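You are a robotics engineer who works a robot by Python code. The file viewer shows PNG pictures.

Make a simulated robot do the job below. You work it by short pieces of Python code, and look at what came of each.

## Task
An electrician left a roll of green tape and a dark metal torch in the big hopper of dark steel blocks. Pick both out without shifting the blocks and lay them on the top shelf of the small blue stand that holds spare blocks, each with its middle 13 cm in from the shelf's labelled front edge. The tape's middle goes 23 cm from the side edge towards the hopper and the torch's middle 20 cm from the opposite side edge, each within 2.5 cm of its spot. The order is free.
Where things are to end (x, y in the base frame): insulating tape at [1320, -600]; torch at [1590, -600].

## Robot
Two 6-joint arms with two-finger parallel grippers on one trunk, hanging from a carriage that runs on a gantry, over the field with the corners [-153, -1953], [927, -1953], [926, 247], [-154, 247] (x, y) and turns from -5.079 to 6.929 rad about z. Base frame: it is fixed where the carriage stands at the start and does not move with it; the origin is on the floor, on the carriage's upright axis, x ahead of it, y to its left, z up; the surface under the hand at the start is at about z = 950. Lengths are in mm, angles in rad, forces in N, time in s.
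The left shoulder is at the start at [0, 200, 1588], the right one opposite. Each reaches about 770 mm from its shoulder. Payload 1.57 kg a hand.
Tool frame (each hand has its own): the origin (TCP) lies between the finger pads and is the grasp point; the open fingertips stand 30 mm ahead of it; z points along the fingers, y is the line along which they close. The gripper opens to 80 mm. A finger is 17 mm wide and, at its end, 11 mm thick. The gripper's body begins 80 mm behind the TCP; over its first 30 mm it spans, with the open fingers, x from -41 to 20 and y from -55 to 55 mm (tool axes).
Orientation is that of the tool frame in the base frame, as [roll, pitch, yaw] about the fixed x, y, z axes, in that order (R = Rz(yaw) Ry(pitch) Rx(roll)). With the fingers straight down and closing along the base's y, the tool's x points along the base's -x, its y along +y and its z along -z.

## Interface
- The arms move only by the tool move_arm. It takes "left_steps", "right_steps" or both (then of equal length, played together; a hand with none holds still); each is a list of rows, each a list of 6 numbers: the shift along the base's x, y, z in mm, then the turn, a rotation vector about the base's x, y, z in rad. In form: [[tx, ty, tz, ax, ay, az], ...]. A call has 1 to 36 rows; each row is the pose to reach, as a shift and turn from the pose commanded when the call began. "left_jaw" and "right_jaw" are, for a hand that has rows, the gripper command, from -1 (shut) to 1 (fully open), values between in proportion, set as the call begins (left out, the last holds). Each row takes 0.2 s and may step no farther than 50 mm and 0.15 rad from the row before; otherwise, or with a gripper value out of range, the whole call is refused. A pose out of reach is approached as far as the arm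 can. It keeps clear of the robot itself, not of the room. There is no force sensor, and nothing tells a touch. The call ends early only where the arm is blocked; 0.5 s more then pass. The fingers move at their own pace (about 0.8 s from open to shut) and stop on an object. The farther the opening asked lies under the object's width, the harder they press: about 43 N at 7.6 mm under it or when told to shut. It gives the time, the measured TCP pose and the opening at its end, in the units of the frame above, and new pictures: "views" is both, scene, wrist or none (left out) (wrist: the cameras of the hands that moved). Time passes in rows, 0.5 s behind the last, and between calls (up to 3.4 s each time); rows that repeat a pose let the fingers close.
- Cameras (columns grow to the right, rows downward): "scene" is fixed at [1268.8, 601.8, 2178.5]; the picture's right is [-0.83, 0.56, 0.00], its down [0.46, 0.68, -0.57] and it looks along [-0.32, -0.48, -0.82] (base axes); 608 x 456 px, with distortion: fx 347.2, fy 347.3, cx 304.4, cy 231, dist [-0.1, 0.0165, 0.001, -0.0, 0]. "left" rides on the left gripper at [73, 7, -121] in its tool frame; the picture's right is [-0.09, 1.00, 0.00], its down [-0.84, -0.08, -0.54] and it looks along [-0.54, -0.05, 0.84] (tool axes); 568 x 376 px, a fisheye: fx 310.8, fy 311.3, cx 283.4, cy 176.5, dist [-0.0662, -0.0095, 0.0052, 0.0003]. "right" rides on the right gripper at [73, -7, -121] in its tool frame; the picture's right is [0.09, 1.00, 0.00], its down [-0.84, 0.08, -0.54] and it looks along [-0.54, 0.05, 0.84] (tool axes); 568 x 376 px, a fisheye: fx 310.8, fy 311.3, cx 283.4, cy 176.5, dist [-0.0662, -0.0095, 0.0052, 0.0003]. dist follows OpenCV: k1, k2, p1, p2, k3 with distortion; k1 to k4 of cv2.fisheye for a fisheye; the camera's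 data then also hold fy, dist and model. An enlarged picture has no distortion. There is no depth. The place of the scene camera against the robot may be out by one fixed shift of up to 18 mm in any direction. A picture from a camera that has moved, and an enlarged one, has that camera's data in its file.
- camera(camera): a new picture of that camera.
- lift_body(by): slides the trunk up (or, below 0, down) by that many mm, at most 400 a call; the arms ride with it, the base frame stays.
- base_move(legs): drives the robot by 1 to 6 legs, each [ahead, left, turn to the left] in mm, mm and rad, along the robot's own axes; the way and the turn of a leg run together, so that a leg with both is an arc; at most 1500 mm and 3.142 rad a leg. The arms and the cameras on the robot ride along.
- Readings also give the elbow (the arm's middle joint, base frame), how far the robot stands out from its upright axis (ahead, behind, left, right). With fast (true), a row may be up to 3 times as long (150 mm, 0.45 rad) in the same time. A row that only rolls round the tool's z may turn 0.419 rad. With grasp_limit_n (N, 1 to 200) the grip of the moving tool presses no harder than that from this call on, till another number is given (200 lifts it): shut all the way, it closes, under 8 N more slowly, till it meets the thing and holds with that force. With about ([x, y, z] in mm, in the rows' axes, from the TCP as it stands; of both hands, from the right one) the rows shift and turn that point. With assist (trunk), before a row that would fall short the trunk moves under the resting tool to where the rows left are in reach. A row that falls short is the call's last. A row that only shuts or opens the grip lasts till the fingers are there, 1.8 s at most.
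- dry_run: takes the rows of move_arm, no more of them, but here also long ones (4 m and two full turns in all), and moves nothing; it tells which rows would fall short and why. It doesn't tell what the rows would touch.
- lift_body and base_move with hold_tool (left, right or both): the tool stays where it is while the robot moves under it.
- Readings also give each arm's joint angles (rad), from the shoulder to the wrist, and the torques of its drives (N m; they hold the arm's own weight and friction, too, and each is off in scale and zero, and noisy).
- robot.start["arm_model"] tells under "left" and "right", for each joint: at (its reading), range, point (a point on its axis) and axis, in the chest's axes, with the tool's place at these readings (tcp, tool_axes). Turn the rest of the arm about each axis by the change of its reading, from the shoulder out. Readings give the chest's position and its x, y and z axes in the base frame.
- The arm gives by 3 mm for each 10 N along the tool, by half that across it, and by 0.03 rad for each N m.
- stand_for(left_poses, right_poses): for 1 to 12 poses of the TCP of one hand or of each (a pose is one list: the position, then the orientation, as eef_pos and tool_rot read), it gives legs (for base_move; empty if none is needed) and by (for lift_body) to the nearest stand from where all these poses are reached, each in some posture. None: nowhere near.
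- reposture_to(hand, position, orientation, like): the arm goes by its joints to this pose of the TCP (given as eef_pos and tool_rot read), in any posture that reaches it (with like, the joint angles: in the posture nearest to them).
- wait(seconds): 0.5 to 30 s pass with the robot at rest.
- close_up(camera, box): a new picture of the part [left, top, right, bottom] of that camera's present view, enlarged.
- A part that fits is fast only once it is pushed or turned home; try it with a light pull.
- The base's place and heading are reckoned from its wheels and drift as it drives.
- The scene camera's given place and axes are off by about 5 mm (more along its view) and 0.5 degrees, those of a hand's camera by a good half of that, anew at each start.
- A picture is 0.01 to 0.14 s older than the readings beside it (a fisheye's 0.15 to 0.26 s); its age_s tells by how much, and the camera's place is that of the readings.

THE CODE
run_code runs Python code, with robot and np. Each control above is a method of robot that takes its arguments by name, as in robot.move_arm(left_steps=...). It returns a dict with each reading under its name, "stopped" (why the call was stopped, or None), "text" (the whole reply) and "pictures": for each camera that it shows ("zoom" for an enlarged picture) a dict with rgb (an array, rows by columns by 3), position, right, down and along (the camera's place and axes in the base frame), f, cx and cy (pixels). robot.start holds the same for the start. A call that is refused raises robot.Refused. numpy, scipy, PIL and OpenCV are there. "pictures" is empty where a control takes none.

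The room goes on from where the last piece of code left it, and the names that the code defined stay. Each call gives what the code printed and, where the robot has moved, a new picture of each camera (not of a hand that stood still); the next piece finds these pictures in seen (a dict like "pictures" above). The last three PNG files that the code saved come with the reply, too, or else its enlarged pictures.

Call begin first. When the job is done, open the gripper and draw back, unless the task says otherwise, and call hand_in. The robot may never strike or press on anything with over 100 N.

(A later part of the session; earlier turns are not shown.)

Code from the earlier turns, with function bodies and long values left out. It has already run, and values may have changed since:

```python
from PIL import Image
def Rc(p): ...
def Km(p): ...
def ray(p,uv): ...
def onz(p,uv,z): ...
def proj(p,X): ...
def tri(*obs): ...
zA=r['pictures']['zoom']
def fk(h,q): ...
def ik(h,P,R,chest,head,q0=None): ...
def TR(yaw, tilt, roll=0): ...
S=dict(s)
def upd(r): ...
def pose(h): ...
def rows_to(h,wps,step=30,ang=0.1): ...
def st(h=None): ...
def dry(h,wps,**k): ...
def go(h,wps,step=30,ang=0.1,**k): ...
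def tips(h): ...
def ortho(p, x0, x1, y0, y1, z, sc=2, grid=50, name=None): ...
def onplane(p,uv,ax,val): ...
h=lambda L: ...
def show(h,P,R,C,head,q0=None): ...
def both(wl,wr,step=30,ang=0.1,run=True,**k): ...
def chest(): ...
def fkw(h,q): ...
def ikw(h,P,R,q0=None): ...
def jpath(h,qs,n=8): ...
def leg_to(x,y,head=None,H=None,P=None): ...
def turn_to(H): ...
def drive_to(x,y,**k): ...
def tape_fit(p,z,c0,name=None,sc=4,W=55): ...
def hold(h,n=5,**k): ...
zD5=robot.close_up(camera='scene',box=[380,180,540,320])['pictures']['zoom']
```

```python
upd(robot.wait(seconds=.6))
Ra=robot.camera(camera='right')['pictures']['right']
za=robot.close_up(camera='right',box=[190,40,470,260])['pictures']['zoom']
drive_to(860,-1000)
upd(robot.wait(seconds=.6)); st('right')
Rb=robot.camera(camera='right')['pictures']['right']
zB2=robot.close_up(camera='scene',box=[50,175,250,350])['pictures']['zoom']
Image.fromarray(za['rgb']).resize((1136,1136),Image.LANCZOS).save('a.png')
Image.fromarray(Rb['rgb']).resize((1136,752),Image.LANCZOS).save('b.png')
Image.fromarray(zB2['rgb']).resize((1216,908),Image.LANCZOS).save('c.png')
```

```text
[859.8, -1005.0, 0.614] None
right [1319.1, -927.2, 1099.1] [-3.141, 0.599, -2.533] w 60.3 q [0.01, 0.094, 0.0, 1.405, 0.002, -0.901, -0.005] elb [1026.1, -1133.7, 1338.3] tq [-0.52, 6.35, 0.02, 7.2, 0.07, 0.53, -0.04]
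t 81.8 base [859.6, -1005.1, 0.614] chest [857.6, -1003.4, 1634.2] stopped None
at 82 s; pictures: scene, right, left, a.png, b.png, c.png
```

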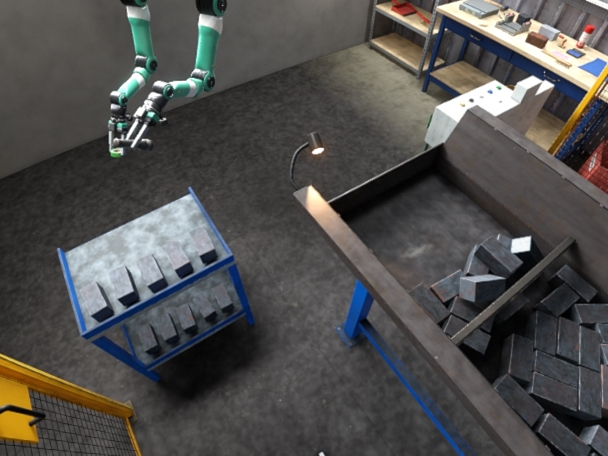

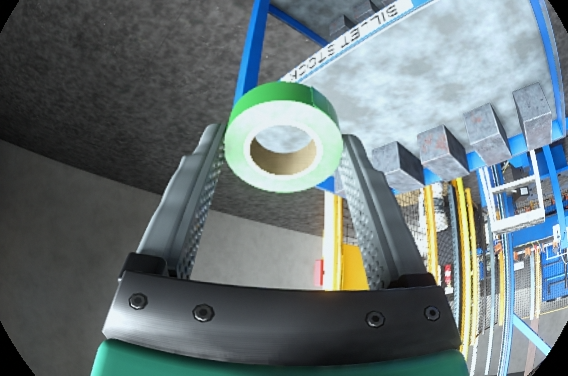

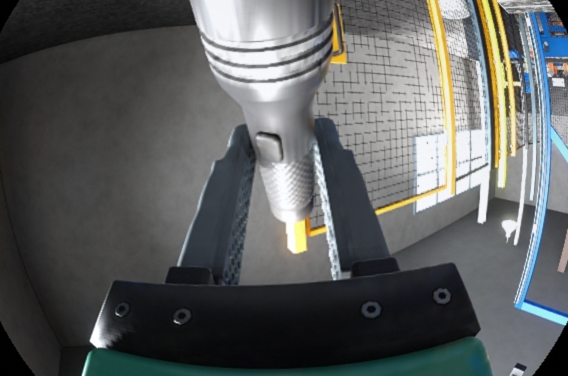

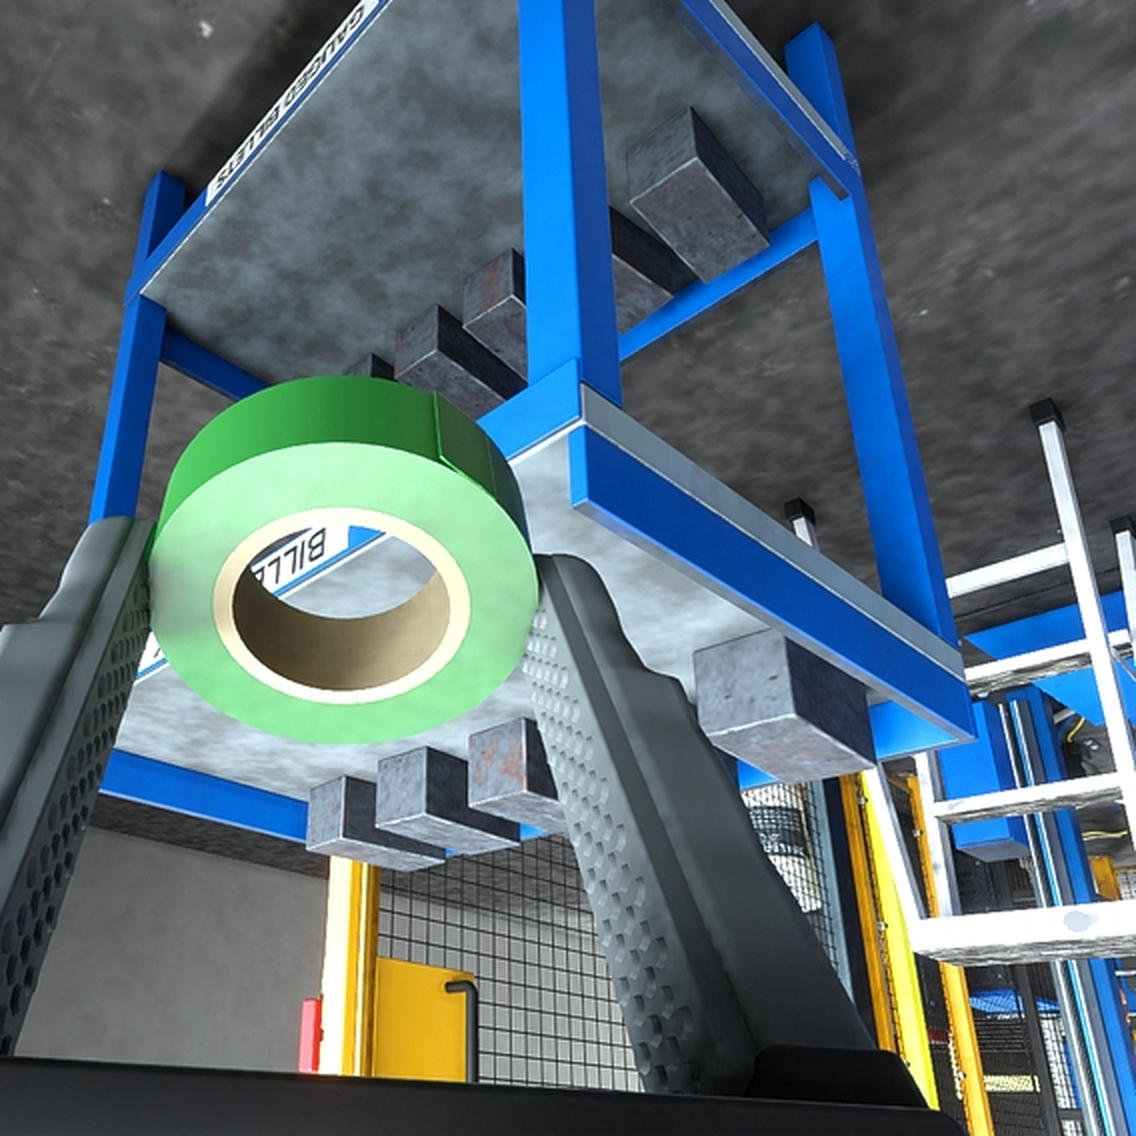

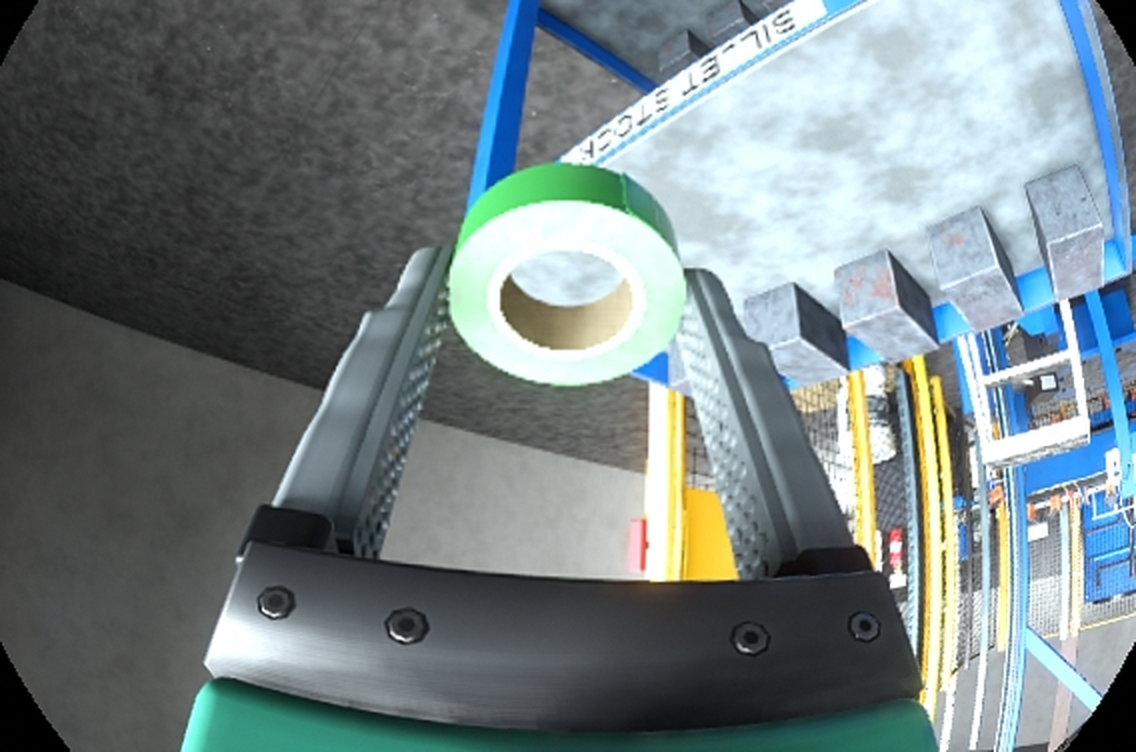

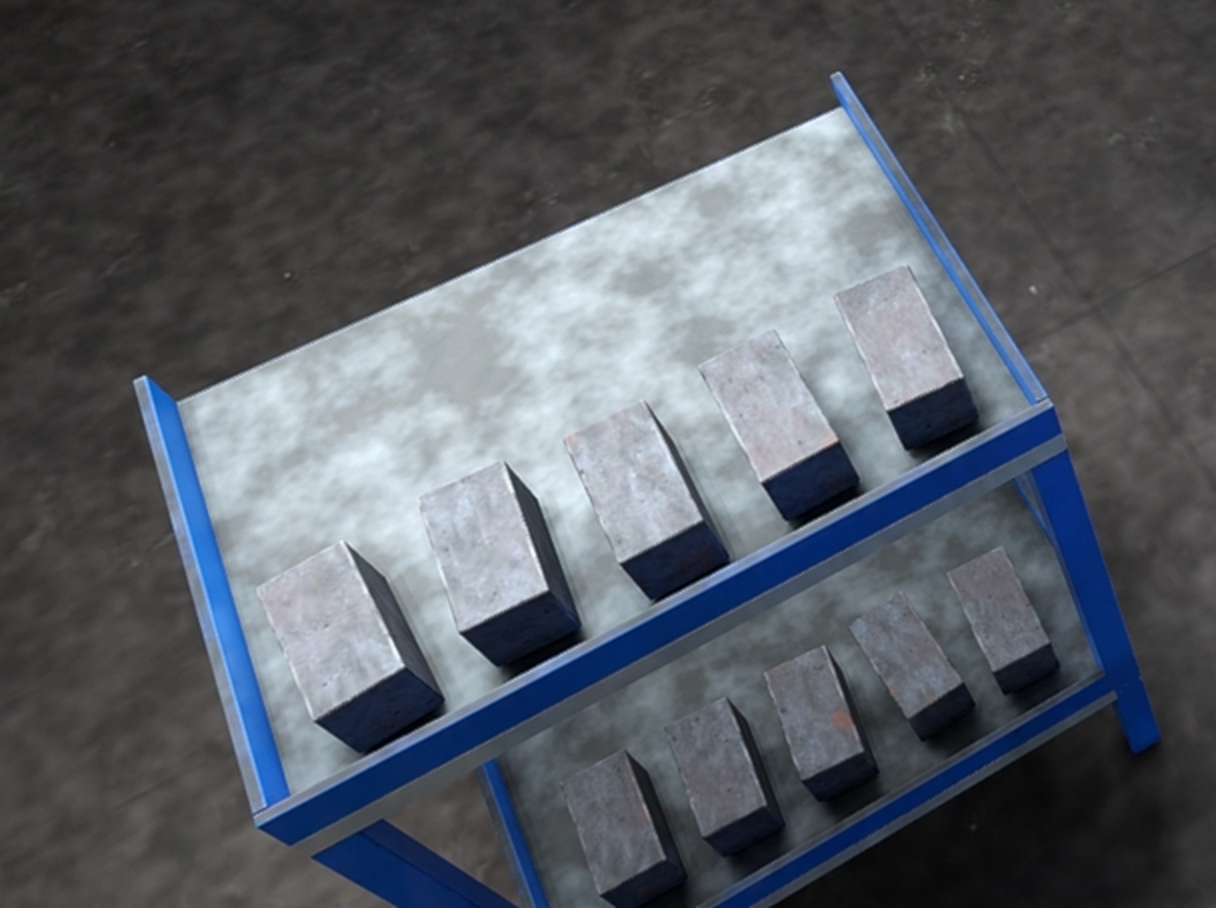

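```python
hh=lambda u,v:((u-.5)/2,(v-.5)/2)
print('lip front',tri((za,hh(589,499)),(zB2,hh(839,72))))
print('lip back',tri((za,hh(975,735)),(zB2,hh(1054,403))))
print('b3 top',tri((za,hh(524,786)),(Rb,hh(896,306))),tri((za,hh(524,786)),(zB2,hh(644,401))))
print('b3 bot',tri((za,hh(529,716)),(Rb,hh(889,250))))
print('b4 top',tri((za,hh(423,813)),(Rb,hh(800,338))),tri((za,hh(423,813)),(zB2,hh(502,461))))
print('b4 bot',tri((za,hh(424,746)),(Rb,hh(794,282))))
print('b1 top',tri((za,hh(794,713)),(Rb,hh(1087,229))),tri((za,hh(794,713)),(zB2,hh(908,265))))
print('b1 bot',tri((za,hh(783,630)),(Rb,hh(1074,166))))
for z in (790,800,810,820):
    print(z,'corner',onz(za,hh(584,422),z),'front',onz(Rb,[hh(868,0),hh(600,165)],z).round().tolist(),'scene',onz(zB2,[hh(177,402),hh(843,107)],z).round().tolist())
```

```text
lip front (array([1086.649, -735.967,  851.186]), [1.4, 1.4])
lip back (array([1086.176, -248.663,  846.613]), [0.5, 0.5])
b3 top (array([1404.876, -424.45 ,  864.406]), [1.5, 1.5]) (array([1394.075, -440.2  ,  870.109]), [1.9, 1.9])
b3 bot (array([1399.957, -421.012,  794.632]), [1.2, 1.2])
b4 top (array([1524.489, -439.82 ,  870.043]), [1.1, 1.1]) (array([1518.993, -447.539,  872.804]), [1.7, 1.7])
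b4 bot (array([1522.159, -442.436,  799.911]), [1.1, 1.1])
b1 top (array([1154.355, -404.624,  853.74 ]), [0.9, 0.9]) (array([1134.056, -446.577,  872.937]), [0.5, 0.5])
b1 bot (array([1141.072, -432.258,  797.212]), [1.7, 1.7])
790 corner [1094.257 -724.33   790.   ] front [[1256.0, -729.0, 790.0], [1543.0, -729.0, 790.0]] scene [[1775.0, -754.0, 790.0], [1096.0, -748.0, 790.0]]
800 corner [1086.593 -734.632  800.   ] front [[1255.0, -736.0, 800.0], [1534.0, -736.0, 800.0]] scene [[1772.0, -744.0, 800.0], [1097.0, -739.0, 800.0]]
810 corner [1078.929 -744.933  810.   ] front [[1254.0, -744.0, 810.0], [1525.0, -744.0, 810.0]] scene [[1768.0, -734.0, 810.0], [1099.0, -729.0, 810.0]]
820 corner [1071.264 -755.235  820.   ] front [[1252.0, -751.0, 820.0], [1516.0, -751.0, 820.0]] scene [[1765.0, -725.0, 820.0], [1100.0, -719.0, 820.0]]
at 82 s; pictures: none, as the robot has not moved
```

```python
turn_to(np.radians(20))
if not S['stopped']: drive_to(915,-650)
if not S['stopped']: r=upd(robot.lift_body(by=-130))
st()
```

```text
[861.6, -1005.2, 0.346] None
[915.3, -657.3, 0.337] None
left [1411.8, -328.8, 1235.0] [-3.14, 1.198, -2.898] w 29.1 q [-0.096, 0.393, 0.0, 1.662, -0.002, -0.857, 0.002] elb [991.3, -429.7, 1235.2] tq [-0.61, 11.55, -0.4, 5.47, 0.05, 1.44, 0.0]
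right [1378.7, -709.3, 969.0] [3.141, 0.599, -2.809] w 60.3 q [0.009, 0.093, 0.0, 1.407, 0.002, -0.902, -0.003] elb [1039.4, -826.0, 1204.9] tq [-0.66, 6.74, 0.12, 6.96, 0.05, 0.59, -0.01]
t 87.8 base [914.9, -660.3, 0.335] chest [914.5, -656.3, 1504.0] stopped None
at 88 s; pictures: scene, right, left
```

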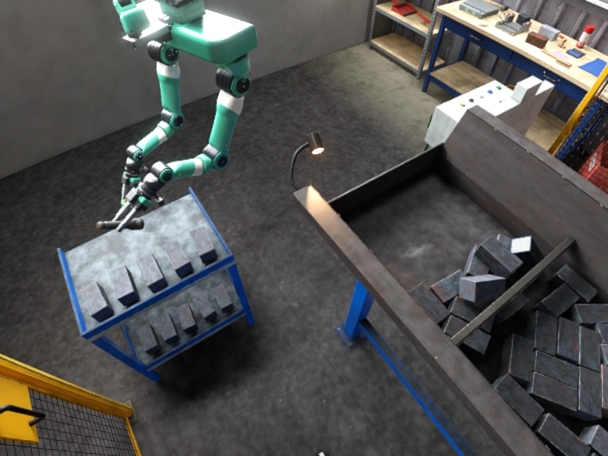

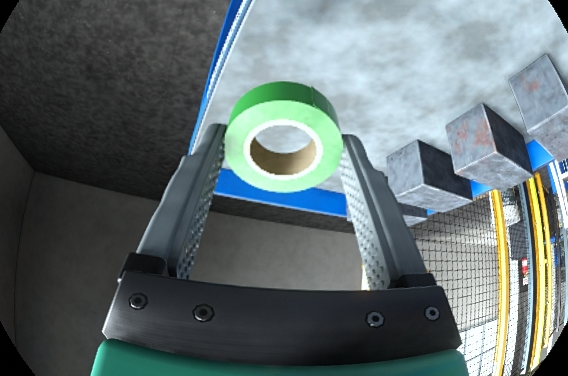

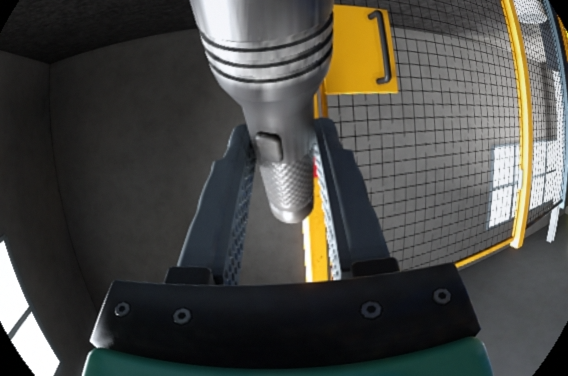

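```python
upd(robot.wait(seconds=1)); st('right')
Rc0=robot.camera(camera='right')['pictures']['right']
Yp=np.radians(33)
w=[([1335,-630,945],TR(Yp,.42)),([1313,-605,912],TR(Yp,.217))]
for P,R in w: print(ikw('right',P,R))
d=dry('right',w,step=15,ang=.05)
if 'every row' in d['text']:
    r=go('right',w,step=15,ang=.05)
    upd(robot.wait(seconds=.6)); st('right')
    Rd=robot.camera(camera='right')['pictures']['right']
    ims=[ortho(p,1050,1850,-800,-300,800,sc=1.3,grid=50) for p in (Rc0,Rd)]
    Image.fromarray(np.vstack(ims)).save('a.png')
```

```text
right [1378.7, -709.3, 968.6] [3.141, 0.598, -2.809] w 60.3 q [0.009, 0.093, 0.0, 1.405, 0.002, -0.901, -0.003] elb [1039.4, -826.0, 1204.9] tq [-0.56, 6.36, 0.08, 7.1, 0.06, 0.53, -0.01]
t 88.8 base [914.9, -660.3, 0.335] chest [914.5, -656.3, 1504.0] stopped None
(array([-0.201,  0.21 ,  0.   ,  1.188,  0.02 , -0.96 , -0.048]), 9.5)
(array([-0.296,  0.446,  0.   ,  0.734, -0.015, -0.96 ,  0.062]), 8.2)
right hand would fall short: row 5, 6, 7, 8, 9, 10, 11, 12 (row 5: joint 5 at its end (1 is at the shoulder); short by 13.0 mm and 0.052 rad; no clear posture reaches the last pose from here; it does with the tool turned by [0.14, -0.227, 0.0] rad about the base axes; with assist the robot looks for a place from which the rows are in reach)
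at 89 s; pictures: scene
```

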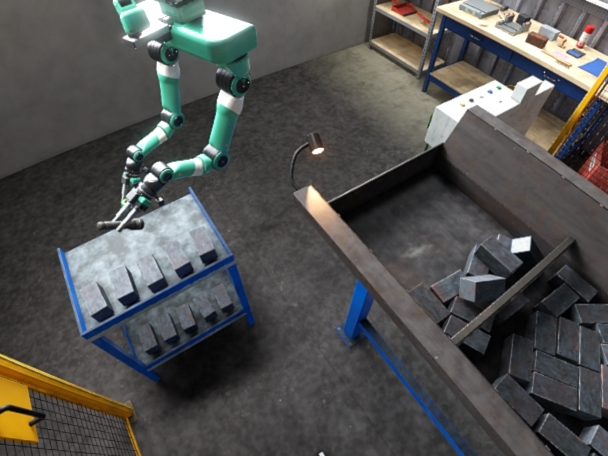

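```python
w=[([1335,-630,922],TR(Yp,.42)),([1313,-605,892],TR(Yp,.217))]
for P,R in w: print(ikw('right',P,R))
d=dry('right',w,step=15,ang=.05)
if 'every row' in d['text']:
    r=go('right',w,step=15,ang=.05)
    upd(robot.wait(seconds=.6)); st('right')
    Rd=robot.camera(camera='right')['pictures']['right']
    ims=[ortho(p,1050,1850,-800,-300,800,sc=1.3,grid=50) for p in (Rc0,Rd)]
    Image.fromarray(np.vstack(ims)).save('a.png')
```

```text
(array([-0.2  ,  0.236,  0.   ,  1.088,  0.021, -0.904, -0.05 ]), 0.0)
(array([-0.296,  0.479,  0.   ,  0.608, -0.016, -0.871,  0.064]), 0.0)
every row is in reach
right [1312.8, -604.9, 892.2] [-3.14, 0.217, -2.568] w 60.3 q [-0.297, 0.468, 0.0, 0.63, -0.019, -0.88, 0.07] elb [1114.3, -744.5, 1249.6] tq [-0.79, 9.13, -0.15, 5.88, -0.04, 0.13, 0.0]
t 91.7 base [914.9, -660.4, 0.335] chest [914.5, -656.3, 1504.0] stopped None
right [1312.8, -604.6, 892.5] [-3.138, 0.216, -2.566] w 60.3 q [-0.298, 0.468, 0.0, 0.632, -0.021, -0.883, 0.072] elb [1114.3, -744.5, 1249.6] tq [-0.5, 8.64, 0.03, 5.82, 0.01, 0.13, -0.04]
t 92.3 base [914.9, -660.3, 0.335] chest [914.5, -656.3, 1504.0] stopped None
at 92 s; pictures: scene, right, a.png
```

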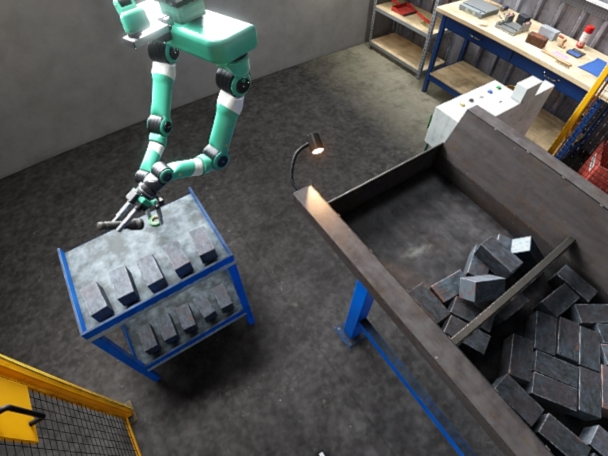

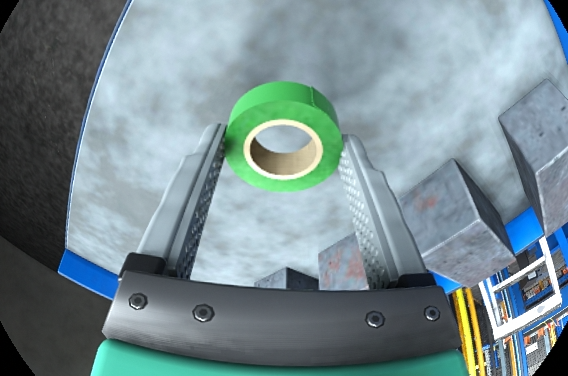

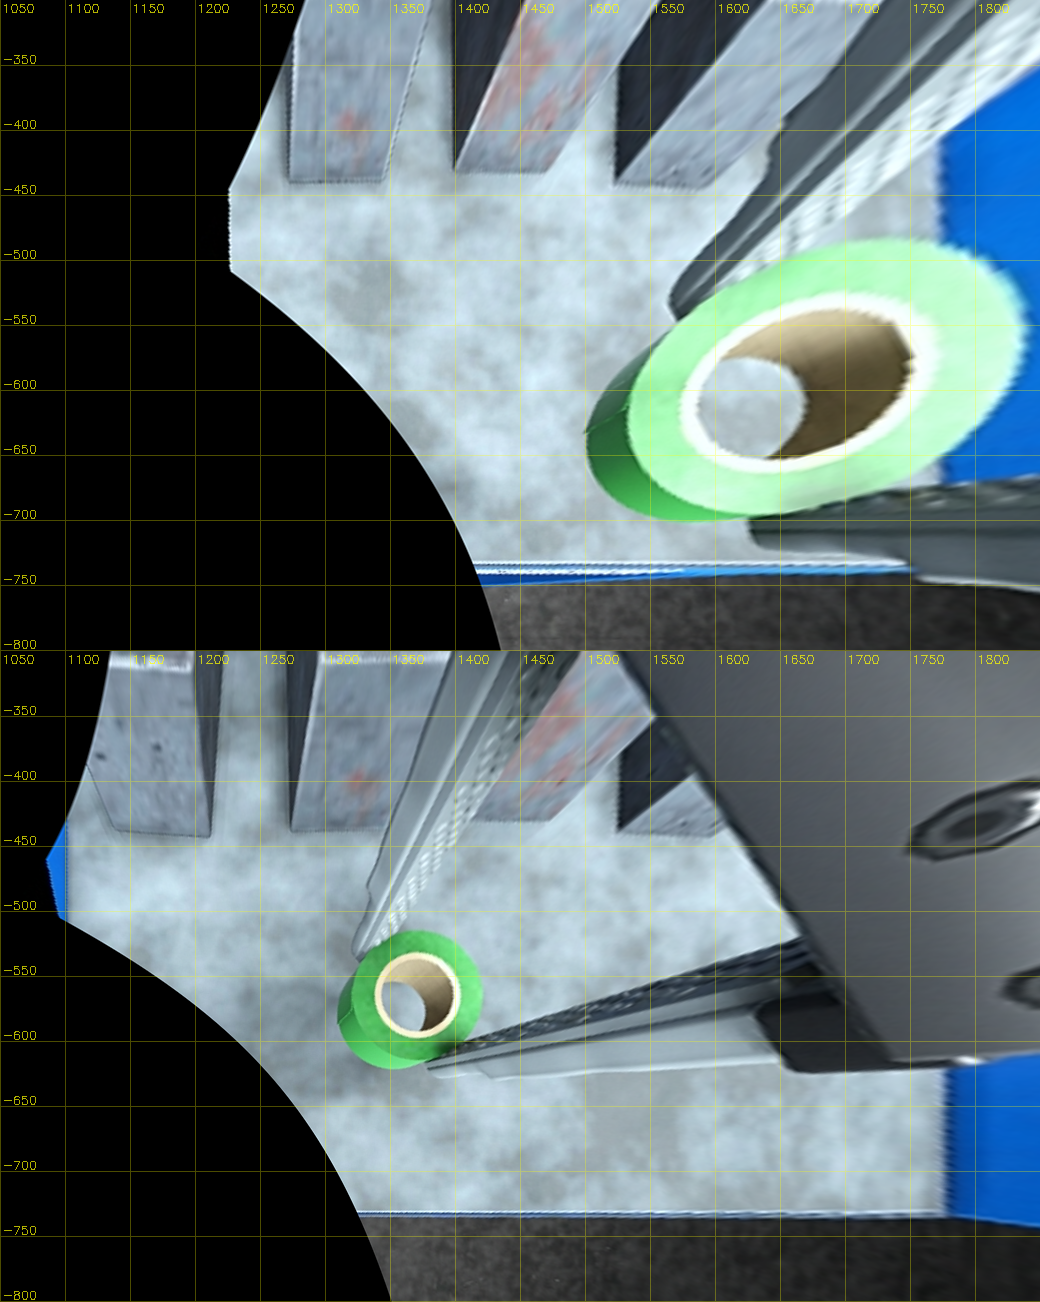

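```python
r=upd(robot.lift_body(by=-46)); st('right')
upd(robot.wait(seconds=.6)); st('right')
zT0=robot.close_up(camera='right',box=[175,30,395,220])['pictures']['zoom']
zS=robot.close_up(camera='scene',box=[125,195,195,255])['pictures']['zoom']
print(ikw('right',[1313,-605,835],TR(Yp,.217)))
```

```text
right [1313.2, -603.8, 847.0] [-3.138, 0.216, -2.566] w 60.3 q [-0.298, 0.473, 0.0, 0.625, -0.021, -0.88, 0.072] elb [1114.1, -743.8, 1201.9] tq [-0.68, 9.3, -0.08, 5.4, 0.05, 0.22, -0.02]
t 93.4 base [914.9, -660.3, 0.335] chest [913.2, -655.9, 1456.6] stopped None
right [1313.1, -603.9, 846.9] [-3.138, 0.216, -2.566] w 60.3 q [-0.297, 0.473, 0.0, 0.621, -0.021, -0.878, 0.072] elb [1114.1, -743.8, 1201.9] tq [-0.59, 8.8, 0.13, 5.89, 0.0, 0.15, -0.01]
t 94.0 base [914.9, -660.3, 0.335] chest [913.2, -655.9, 1456.7] stopped None
(array([-0.293,  0.577,  0.   ,  0.358, -0.017, -0.719,  0.063]), 0.0)
at 94 s; pictures: scene, right, left, 137_zoom.png, 138_zoom.png
```

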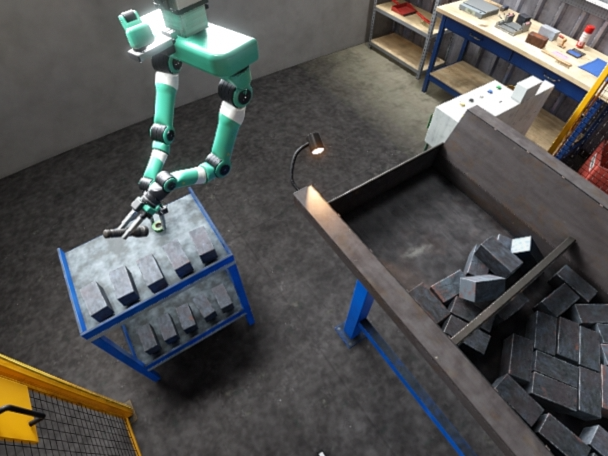

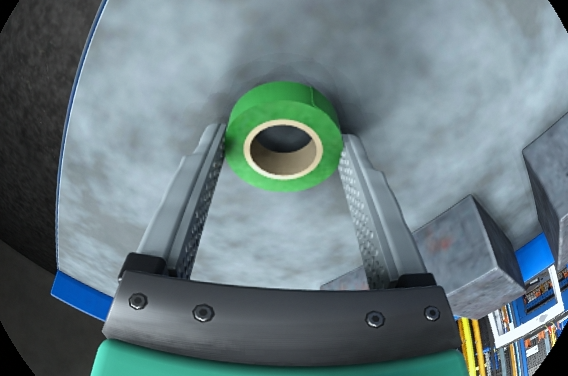

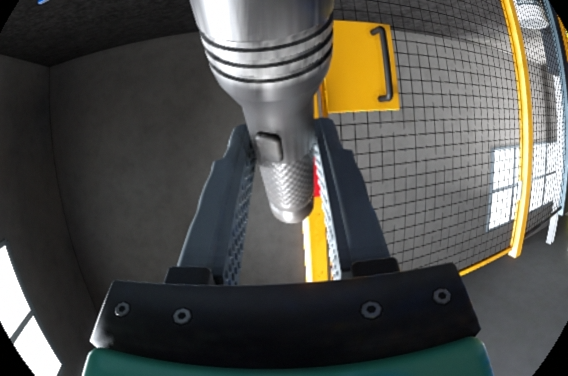

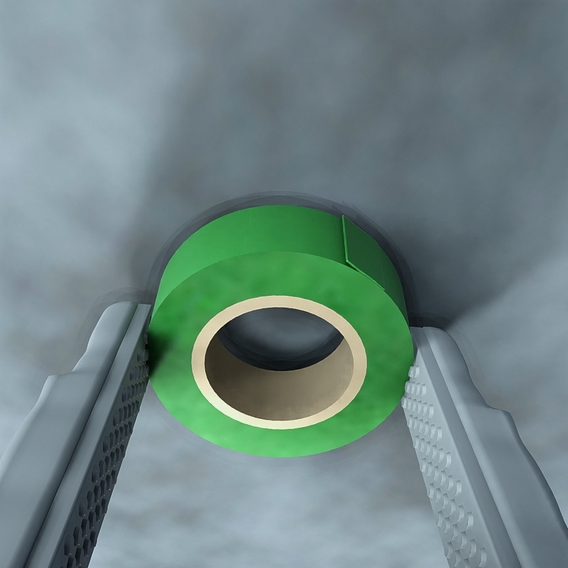

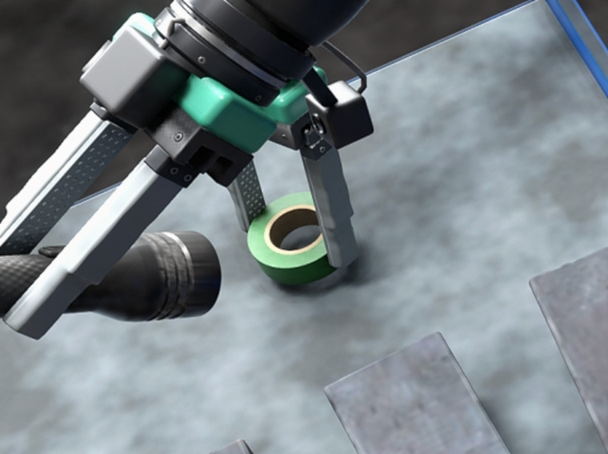

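```python
r=upd(robot.lift_body(by=-5)); st('right')
for i in range(4):
    r=upd(robot.move_arm(right_steps=[[0,0,-2,0,0,0],[0,0,-2,0,0,0]]))
    print(S['right_eef_pos'],S['right_tool_rot'],S['right_joint torques'],S['stopped'])
    if S['right_joint torques'][1]<7.3 or S['right_eef_pos'][2]<835.5: break
zT1=robot.close_up(camera='right',box=[175,30,395,220])['pictures']['zoom']
zS=robot.close_up(camera='scene',box=[125,195,195,255])['pictures']['zoom']
```

```text
right [1312.4, -605.9, 841.6] [-3.138, 0.216, -2.566] w 60.3 q [-0.298, 0.473, 0.0, 0.62, -0.021, -0.874, 0.072] elb [1115.8, -748.2, 1201.1] tq [-0.6, 8.61, -0.06, 5.59, 0.02, 0.17, -0.01]
t 94.7 base [914.8, -660.3, 0.335] chest [913.9, -655.4, 1452.1] stopped None
[1312.4, -605.5, 838.8] [-3.138, 0.216, -2.566] [-0.59, 9.34, -0.09, 5.33, -0.05, 0.24, 0.0] None
[1313.9, -604.6, 836.8] [-3.138, 0.216, -2.566] [-0.6, 9.32, -0.01, 5.43, -0.01, 0.23, 0.02] None
[1314.3, -604.4, 836.3] [-3.138, 0.218, -2.568] [-0.7, 7.19, 0.13, 4.66, 0.01, 0.32, -0.04] None
at 96 s; pictures: scene, right, left, 144_zoom.png, 145_zoom.png
```

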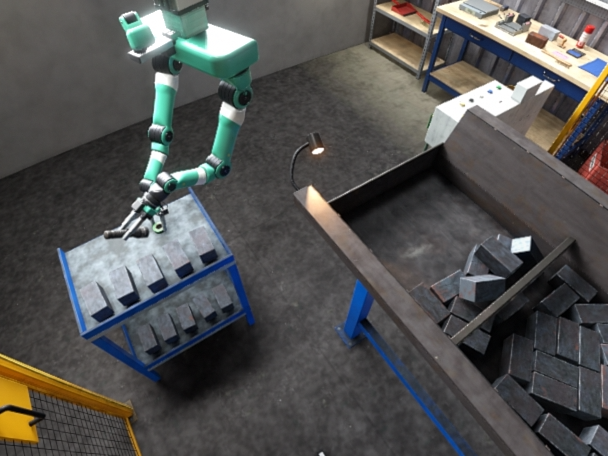

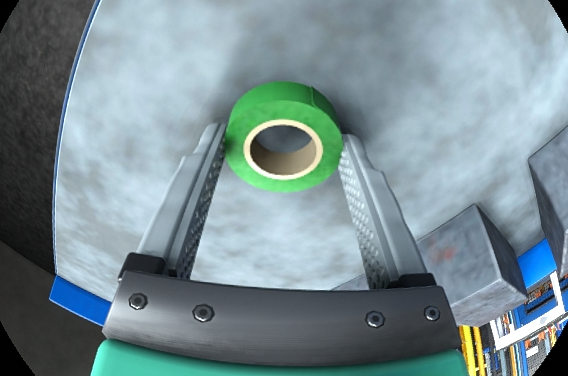

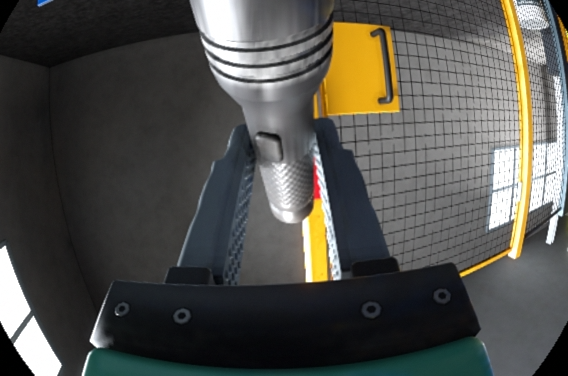

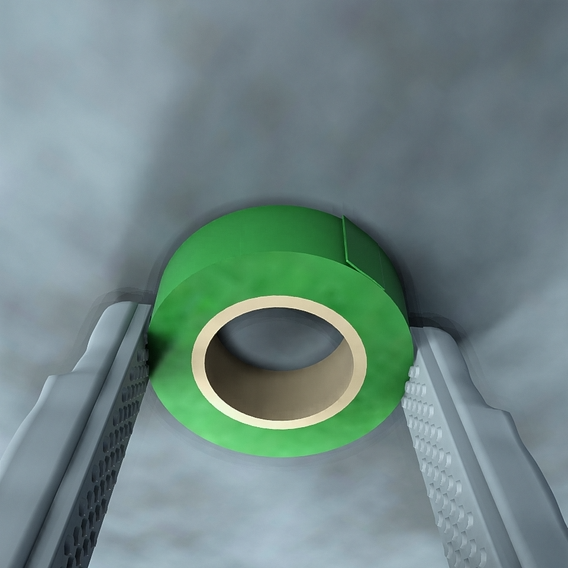

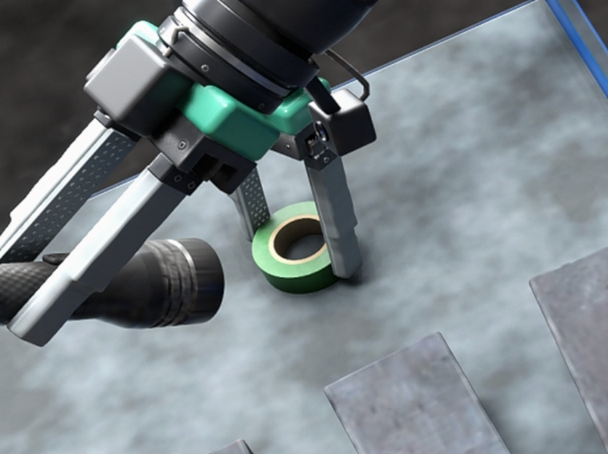

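```python
r=hold('right',6,right_jaw=1)
r=upd(robot.lift_body(by=60)); st('right')
upd(robot.wait(seconds=.6))
Re=robot.camera(camera='right')['pictures']['right']
print(tape_fit(Re,817,(1320,-600)),tape_fit(Re,819,(1320,-600)))
ortho(Re,1050,1850,-800,-300,800,sc=1.3,grid=50,name='a.png');
```

```text
right [1312.5, -603.6, 835.1] [-3.139, 0.219, -2.566] w 79.8 q [-0.295, 0.522, 0.0, 0.49, -0.019, -0.794, 0.07] elb [1124.9, -737.4, 1207.6] tq [-0.6, 8.97, 0.19, 5.27, 0.04, 0.11, -0.01]
t 97.8 base [914.9, -660.3, 0.335] chest [914.0, -655.4, 1452.2] stopped None
right [1313.6, -605.8, 895.1] [-3.139, 0.219, -2.566] w 79.8 q [-0.295, 0.513, 0.0, 0.51, -0.019, -0.806, 0.068] elb [1122.3, -740.4, 1267.4] tq [-0.63, 8.57, -0.02, 5.66, 0.04, 0.05, 0.0]
t 99.2 base [914.9, -660.3, 0.335] chest [915.9, -657.1, 1513.5] stopped None
(array([1319.864, -601.826,  817.   ]), 41.4, 41.5) (array([1318.925, -602.521,  819.   ]), 41.0, 41.1)
at 100 s; pictures: scene, right, left, a.png
```

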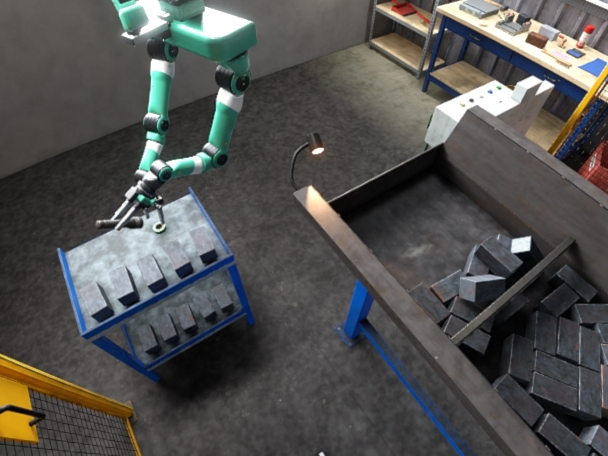

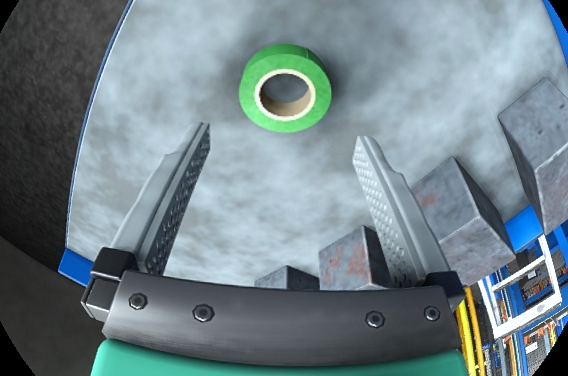

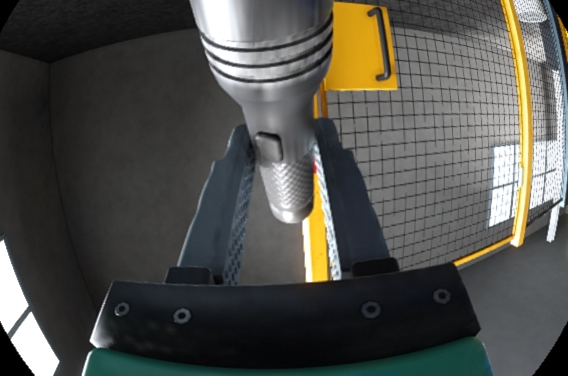

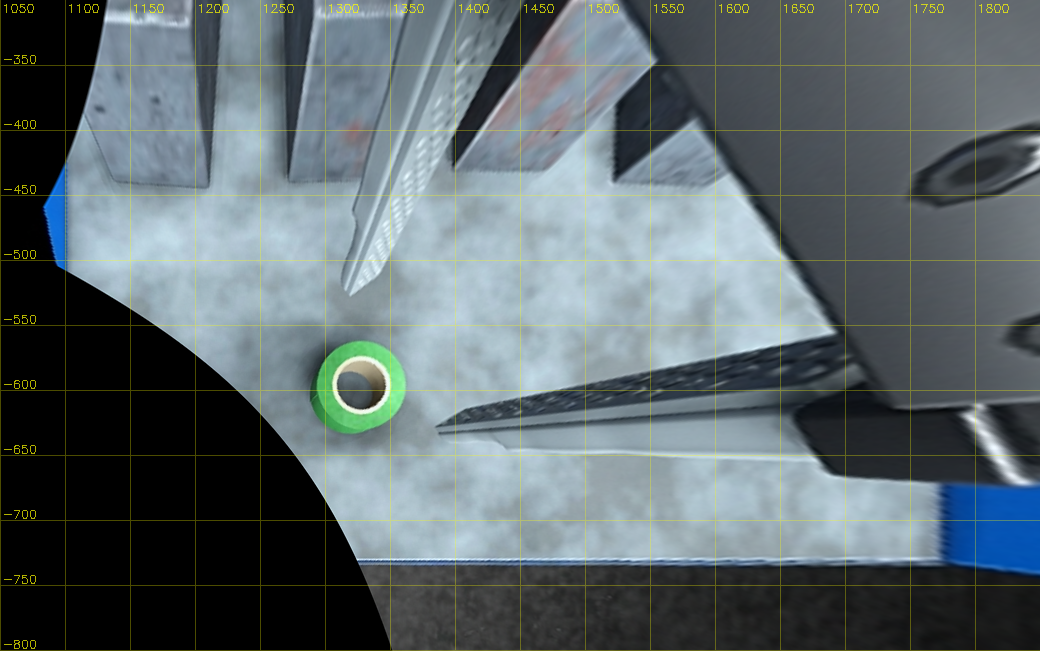

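```python
r=upd(robot.lift_body(by=80))
w=jpath('right',[[0,0,0,1.9,0,-.75,0]],14); print([p.round().tolist() for p,_ in w])
d=dry('right',w,step=45,ang=.12)
if 'every row' in d['text']:
    r=go('right',w,step=45,ang=.12)
    drive_to(880,-660)
    if not S['stopped']: turn_to(np.radians(-35))
st()
```

```text
[[1330.0, -604.0, 985.0], [1346.0, -604.0, 996.0], [1361.0, -605.0, 1009.0], [1374.0, -608.0, 1024.0], [1387.0, -612.0, 1040.0], [1398.0, -616.0, 1057.0], [1407.0, -622.0, 1076.0], [1415.0, -630.0, 1097.0], [1422.0, -638.0, 1119.0], [1426.0, -647.0, 1142.0], [1429.0, -656.0, 1166.0], [1430.0, -667.0, 1191.0], [1429.0, -678.0, 1217.0], [1426.0, -690.0, 1244.0]]
every row is in reach
right [1425.2, -689.9, 1243.3] [3.135, 1.144, -2.809] w 79.8 q [0.003, -0.002, 0.0, 1.911, 0.009, -0.764, -0.007] elb [1013.6, -832.5, 1288.7] tq [-0.28, 5.24, 0.01, 7.39, 0.11, 0.9, -0.02]
t 104.7 base [914.9, -660.3, 0.335] chest [914.1, -656.3, 1594.2] stopped None
[881.3, -656.3, 0.338] None
[881.6, -653.8, -0.608] None
left [1437.5, -868.2, 1323.2] [3.14, 1.198, 2.44] w 29.1 q [-0.096, 0.393, 0.0, 1.658, -0.003, -0.853, 0.002] elb [1104.3, -588.0, 1325.7] tq [0.03, 12.04, -0.36, 5.83, 0.11, 1.37, -0.03]
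right [1153.4, -1088.6, 1243.0] [3.135, 1.145, 2.529] w 79.8 q [0.005, -0.002, 0.0, 1.908, 0.01, -0.761, -0.007] elb [792.8, -839.4, 1290.2] tq [-0.68, 5.5, -0.18, 7.72, -0.07, 0.88, 0.01]
t 108.4 base [881.6, -653.8, -0.608] chest [880.5, -656.7, 1592.6] stopped None
at 108 s; pictures: scene, right, left
```

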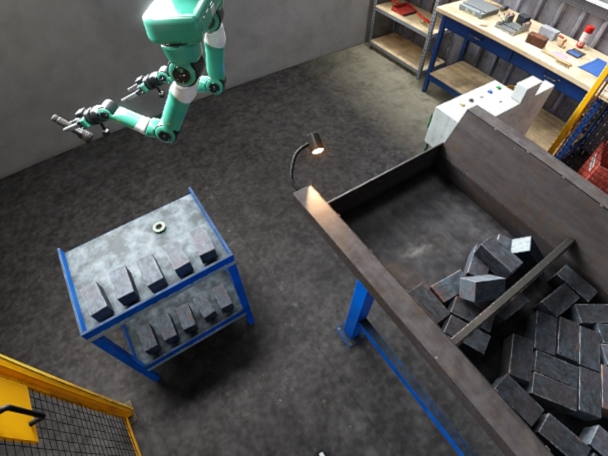

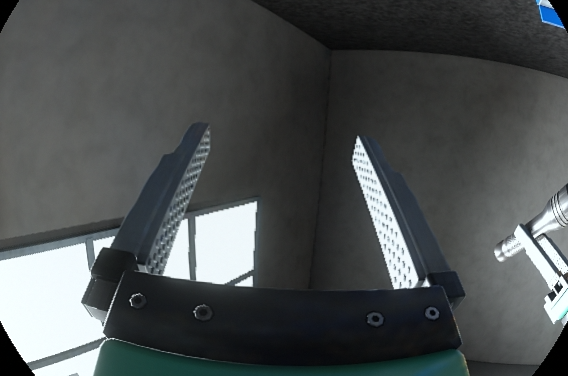

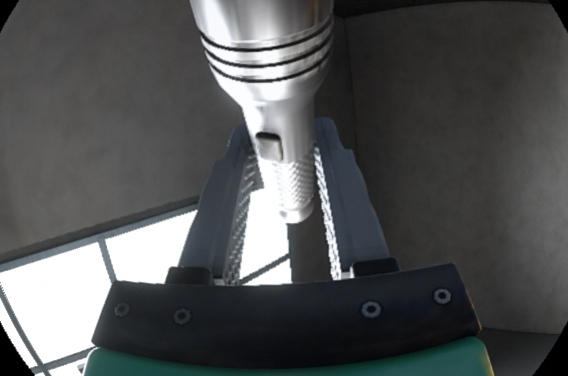

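```python
turn_to(np.radians(-80))
if not S['stopped']: drive_to(915,-638)
Hh=S['robot x, y, heading'][2]
w=jpath('left',[[-Hh,.36,0,1.25,0,-.85,0]],26); print([p.round().tolist() for p,_ in w][::3], w[-1][0])
d=dry('left',w,step=45,ang=.12)
if 'every row' in d['text']: r=go('left',w,step=45,ang=.12)
for cz in (1470,1440,1410,1390,1370):
    show('left',[1600.5,-602,834],TR(0,.417),[S['chest position'][0],S['chest position'][1],cz],Hh)
```

```text
[879.8, -656.2, -1.392] None
[914.1, -637.1, -1.389] None
[[1194.0, -1176.0, 1315.0], [1290.0, -1151.0, 1293.0], [1379.0, -1109.0, 1270.0], [1459.0, -1053.0, 1248.0], [1527.0, -983.0, 1226.0], [1580.0, -903.0, 1204.0], [1618.0, -816.0, 1183.0], [1638.0, -724.0, 1161.0], [1642.0, -632.0, 1141.0]] [1639.25  -601.692 1133.881]
every row is in reach
left [1637.4, -601.1, 1131.7] [3.141, 0.757, 3.138] w 29.1 q [1.396, 0.353, 0.0, 1.255, 0.009, -0.85, -0.012] elb [1246.9, -603.5, 1319.0] tq [-1.02, 11.85, -0.37, 5.29, 0.01, 0.89, 0.06]
t 117.4 base [914.0, -637.1, -1.389] chest [913.6, -637.9, 1592.9] stopped None
left [1600. -602.  834.] err 43.9 q [ 1.39  0.63  0.    0.25 -0.   -0.43  0.  ] elbow [1315. -602. 1244.] fore [1351. -602. 1171.] wrist [1474. -602. 1069.] cam [1485. -602.  915.]
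left [1600. -602.  834.] err 22.6 q [ 1.39  0.67  0.    0.25 -0.   -0.48  0.  ] elbow [1324. -602. 1223.] fore [1363. -602. 1151.] wrist [1490. -602. 1054.] cam [1485. -602.  915.]
left [1600. -602.  834.] err 2.4 q [ 1.39  0.71  0.    0.25 -0.   -0.54  0.  ] elbow [1333. -602. 1203.] fore [1376. -602. 1132.] wrist [1507. -602. 1041.] cam [1485. -602.  915.]
left [1600. -602.  834.] err 0.0 q [ 1.39  0.56  0.    0.66 -0.   -0.8   0.  ] elbow [1300. -602. 1152.] fore [1359. -602. 1095.] wrist [1509. -602. 1040.] cam [1485. -602.  915.]
left [1600. -602.  834.] err 0.0 q [ 1.39  0.51  0.    0.85 -0.   -0.94  0.  ] elbow [1287. -602. 1122.] fore [1353. -602. 1073.] wrist [1509. -602. 1040.] cam [1485. -602.  915.]
at 117 s; pictures: scene, right, left
```

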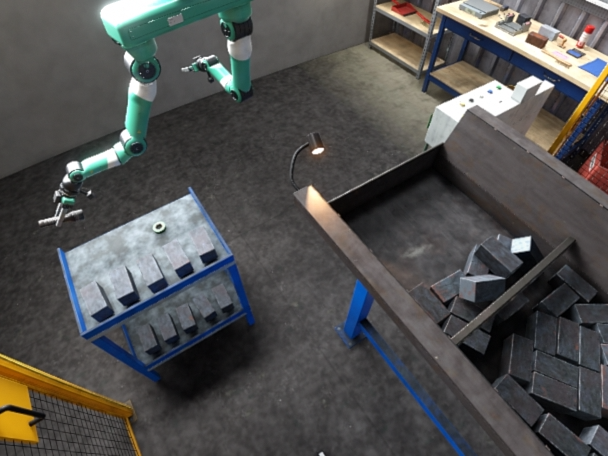

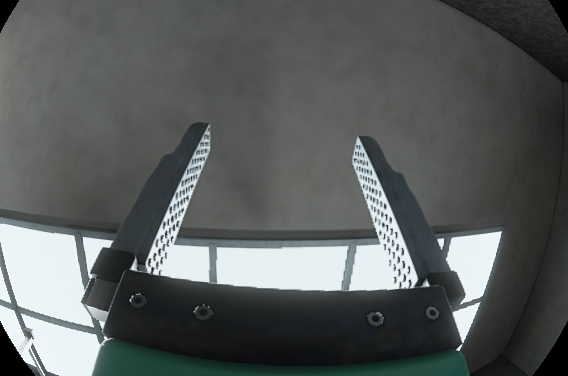

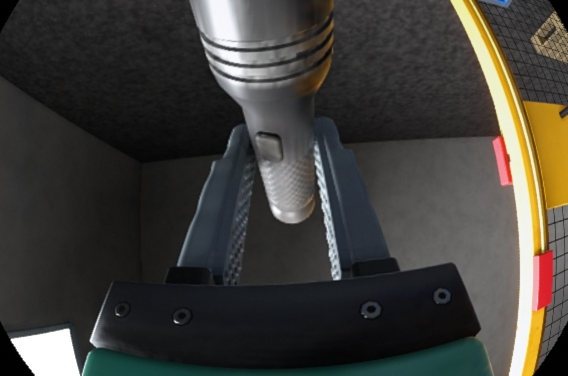

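```python
w=[([1600.5,-602,1044],TR(0,.417))]
d=dry('left',w,step=12,ang=.05)
if 'every row' in d['text']:
    r=go('left',w,step=12,ang=.05)
    r=upd(robot.lift_body(by=-160)); upd(robot.wait(seconds=1)); st('left')
    Lg=robot.camera(camera='left')['pictures']['left']
    ortho(Lg,1450,1850,-800,-400,800,sc=2,grid=50,name='a.png')
    zS2=robot.close_up(camera='scene',box=[50,175,250,350])['pictures']['zoom']
    Image.fromarray(zS2['rgb']).save('b.png')
```

```text
every row is in reach
left [1601.7, -604.6, 1043.8] [3.139, 0.421, -3.139] w 29.1 q [1.384, 0.532, 0.0, 0.75, -0.009, -0.862, 0.014] elb [1294.0, -605.0, 1345.3] tq [-0.35, 12.88, -0.34, 4.52, 0.01, 0.58, 0.01]
t 119.6 base [914.0, -637.1, -1.389] chest [913.6, -637.9, 1592.9] stopped None
left [1600.8, -604.2, 885.1] [3.139, 0.421, -3.139] w 29.1 q [1.386, 0.532, 0.0, 0.749, -0.009, -0.862, 0.012] elb [1291.3, -604.1, 1189.4] tq [-0.51, 12.55, -0.48, 4.64, -0.01, 0.55, 0.02]
t 123.1 base [914.0, -637.1, -1.389] chest [914.9, -638.6, 1434.8] stopped None
at 123 s; pictures: scene, right, left, a.png, b.png
```

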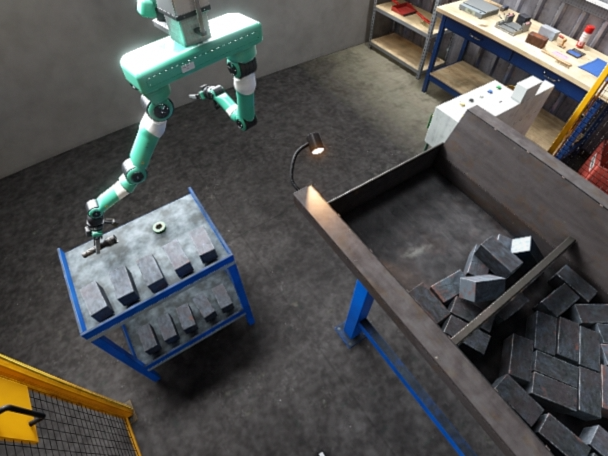

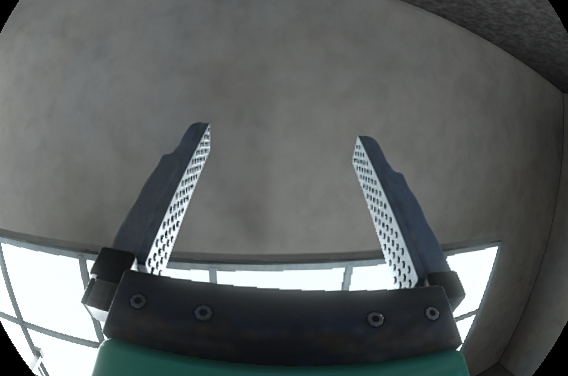

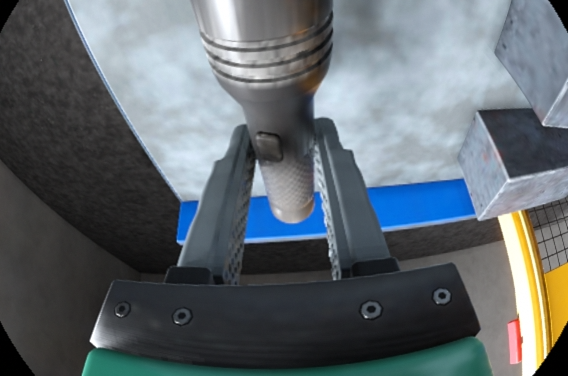

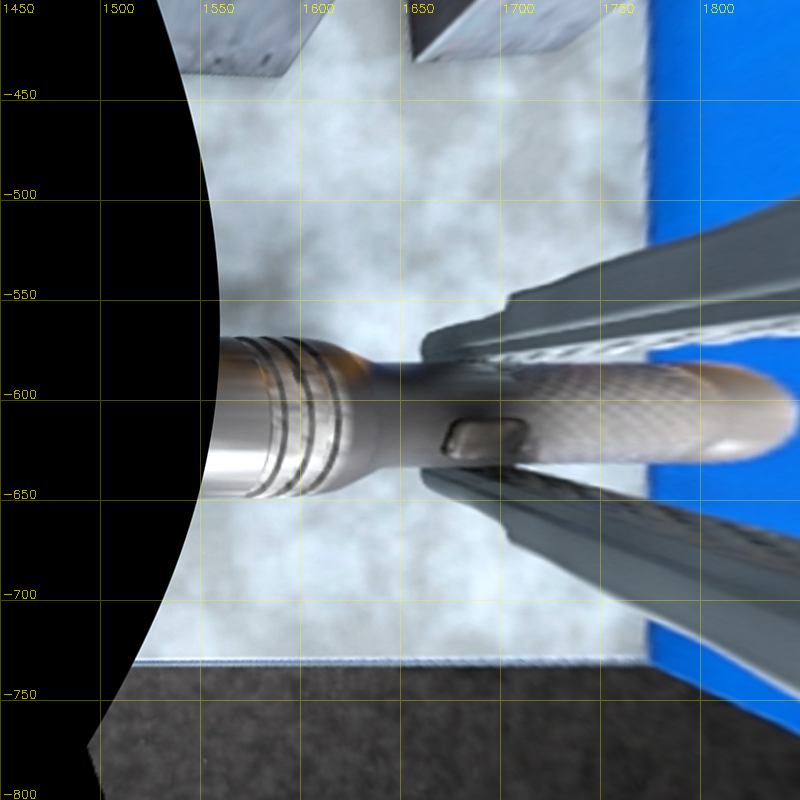

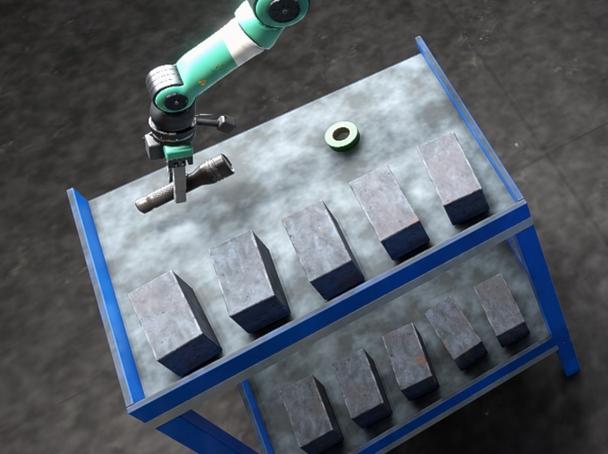

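```python
r=upd(robot.move_arm(left_steps=[[-1,3,0,0,0,0]]*2))
r=upd(robot.lift_body(by=-44)); upd(robot.wait(seconds=.6)); st('left')
t0=None
for i in range(7):
    r=upd(robot.move_arm(left_steps=[[0,0,-1.5,0,0,0]]*2))
    print(S['left_eef_pos'],S['left_tool_rot'],S['left_joint torques'],S['stopped'])
    if t0 is None: t0=S['left_joint torques'][1]
    if S['left_joint torques'][1]<t0-1.6 or S['left_eef_pos'][2]<833.3: break
zT2=robot.close_up(camera='left',box=[170,0,400,220])['pictures']['zoom']
zS=robot.close_up(camera='scene',box=[70,215,140,275])['pictures']['zoom']
```

```text
left [1601.4, -601.7, 841.2] [3.138, 0.421, -3.139] w 29.1 q [1.395, 0.525, 0.0, 0.764, -0.003, -0.871, 0.002] elb [1291.3, -602.8, 1144.0] tq [-0.49, 12.45, -0.36, 4.67, 0.04, 0.55, 0.02]
t 125.5 base [914.0, -637.1, -1.389] chest [914.4, -640.0, 1389.4] stopped None
[1599.3, -601.7, 840.5] [3.138, 0.421, -3.139] [-0.89, 11.94, -0.43, 4.41, -0.02, 0.63, 0.06] None
[1601.5, -601.8, 839.3] [3.138, 0.421, -3.139] [-0.49, 12.88, -0.47, 4.37, 0.02, 0.6, 0.02] None
[1599.6, -601.1, 836.6] [3.138, 0.421, -3.139] [-0.64, 13.07, -0.41, 4.48, 0.03, 0.59, 0.03] None
[1599.9, -601.0, 834.3] [3.138, 0.421, -3.139] [-0.71, 12.94, -0.46, 4.39, 0.03, 0.61, 0.03] None
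[1599.8, -600.6, 833.2] [3.138, 0.418, -3.138] [-0.57, 12.5, -0.5, 4.23, 0.08, 0.52, -0.02] None
at 128 s; pictures: scene, right, left, 178_zoom.png, 179_zoom.png
```

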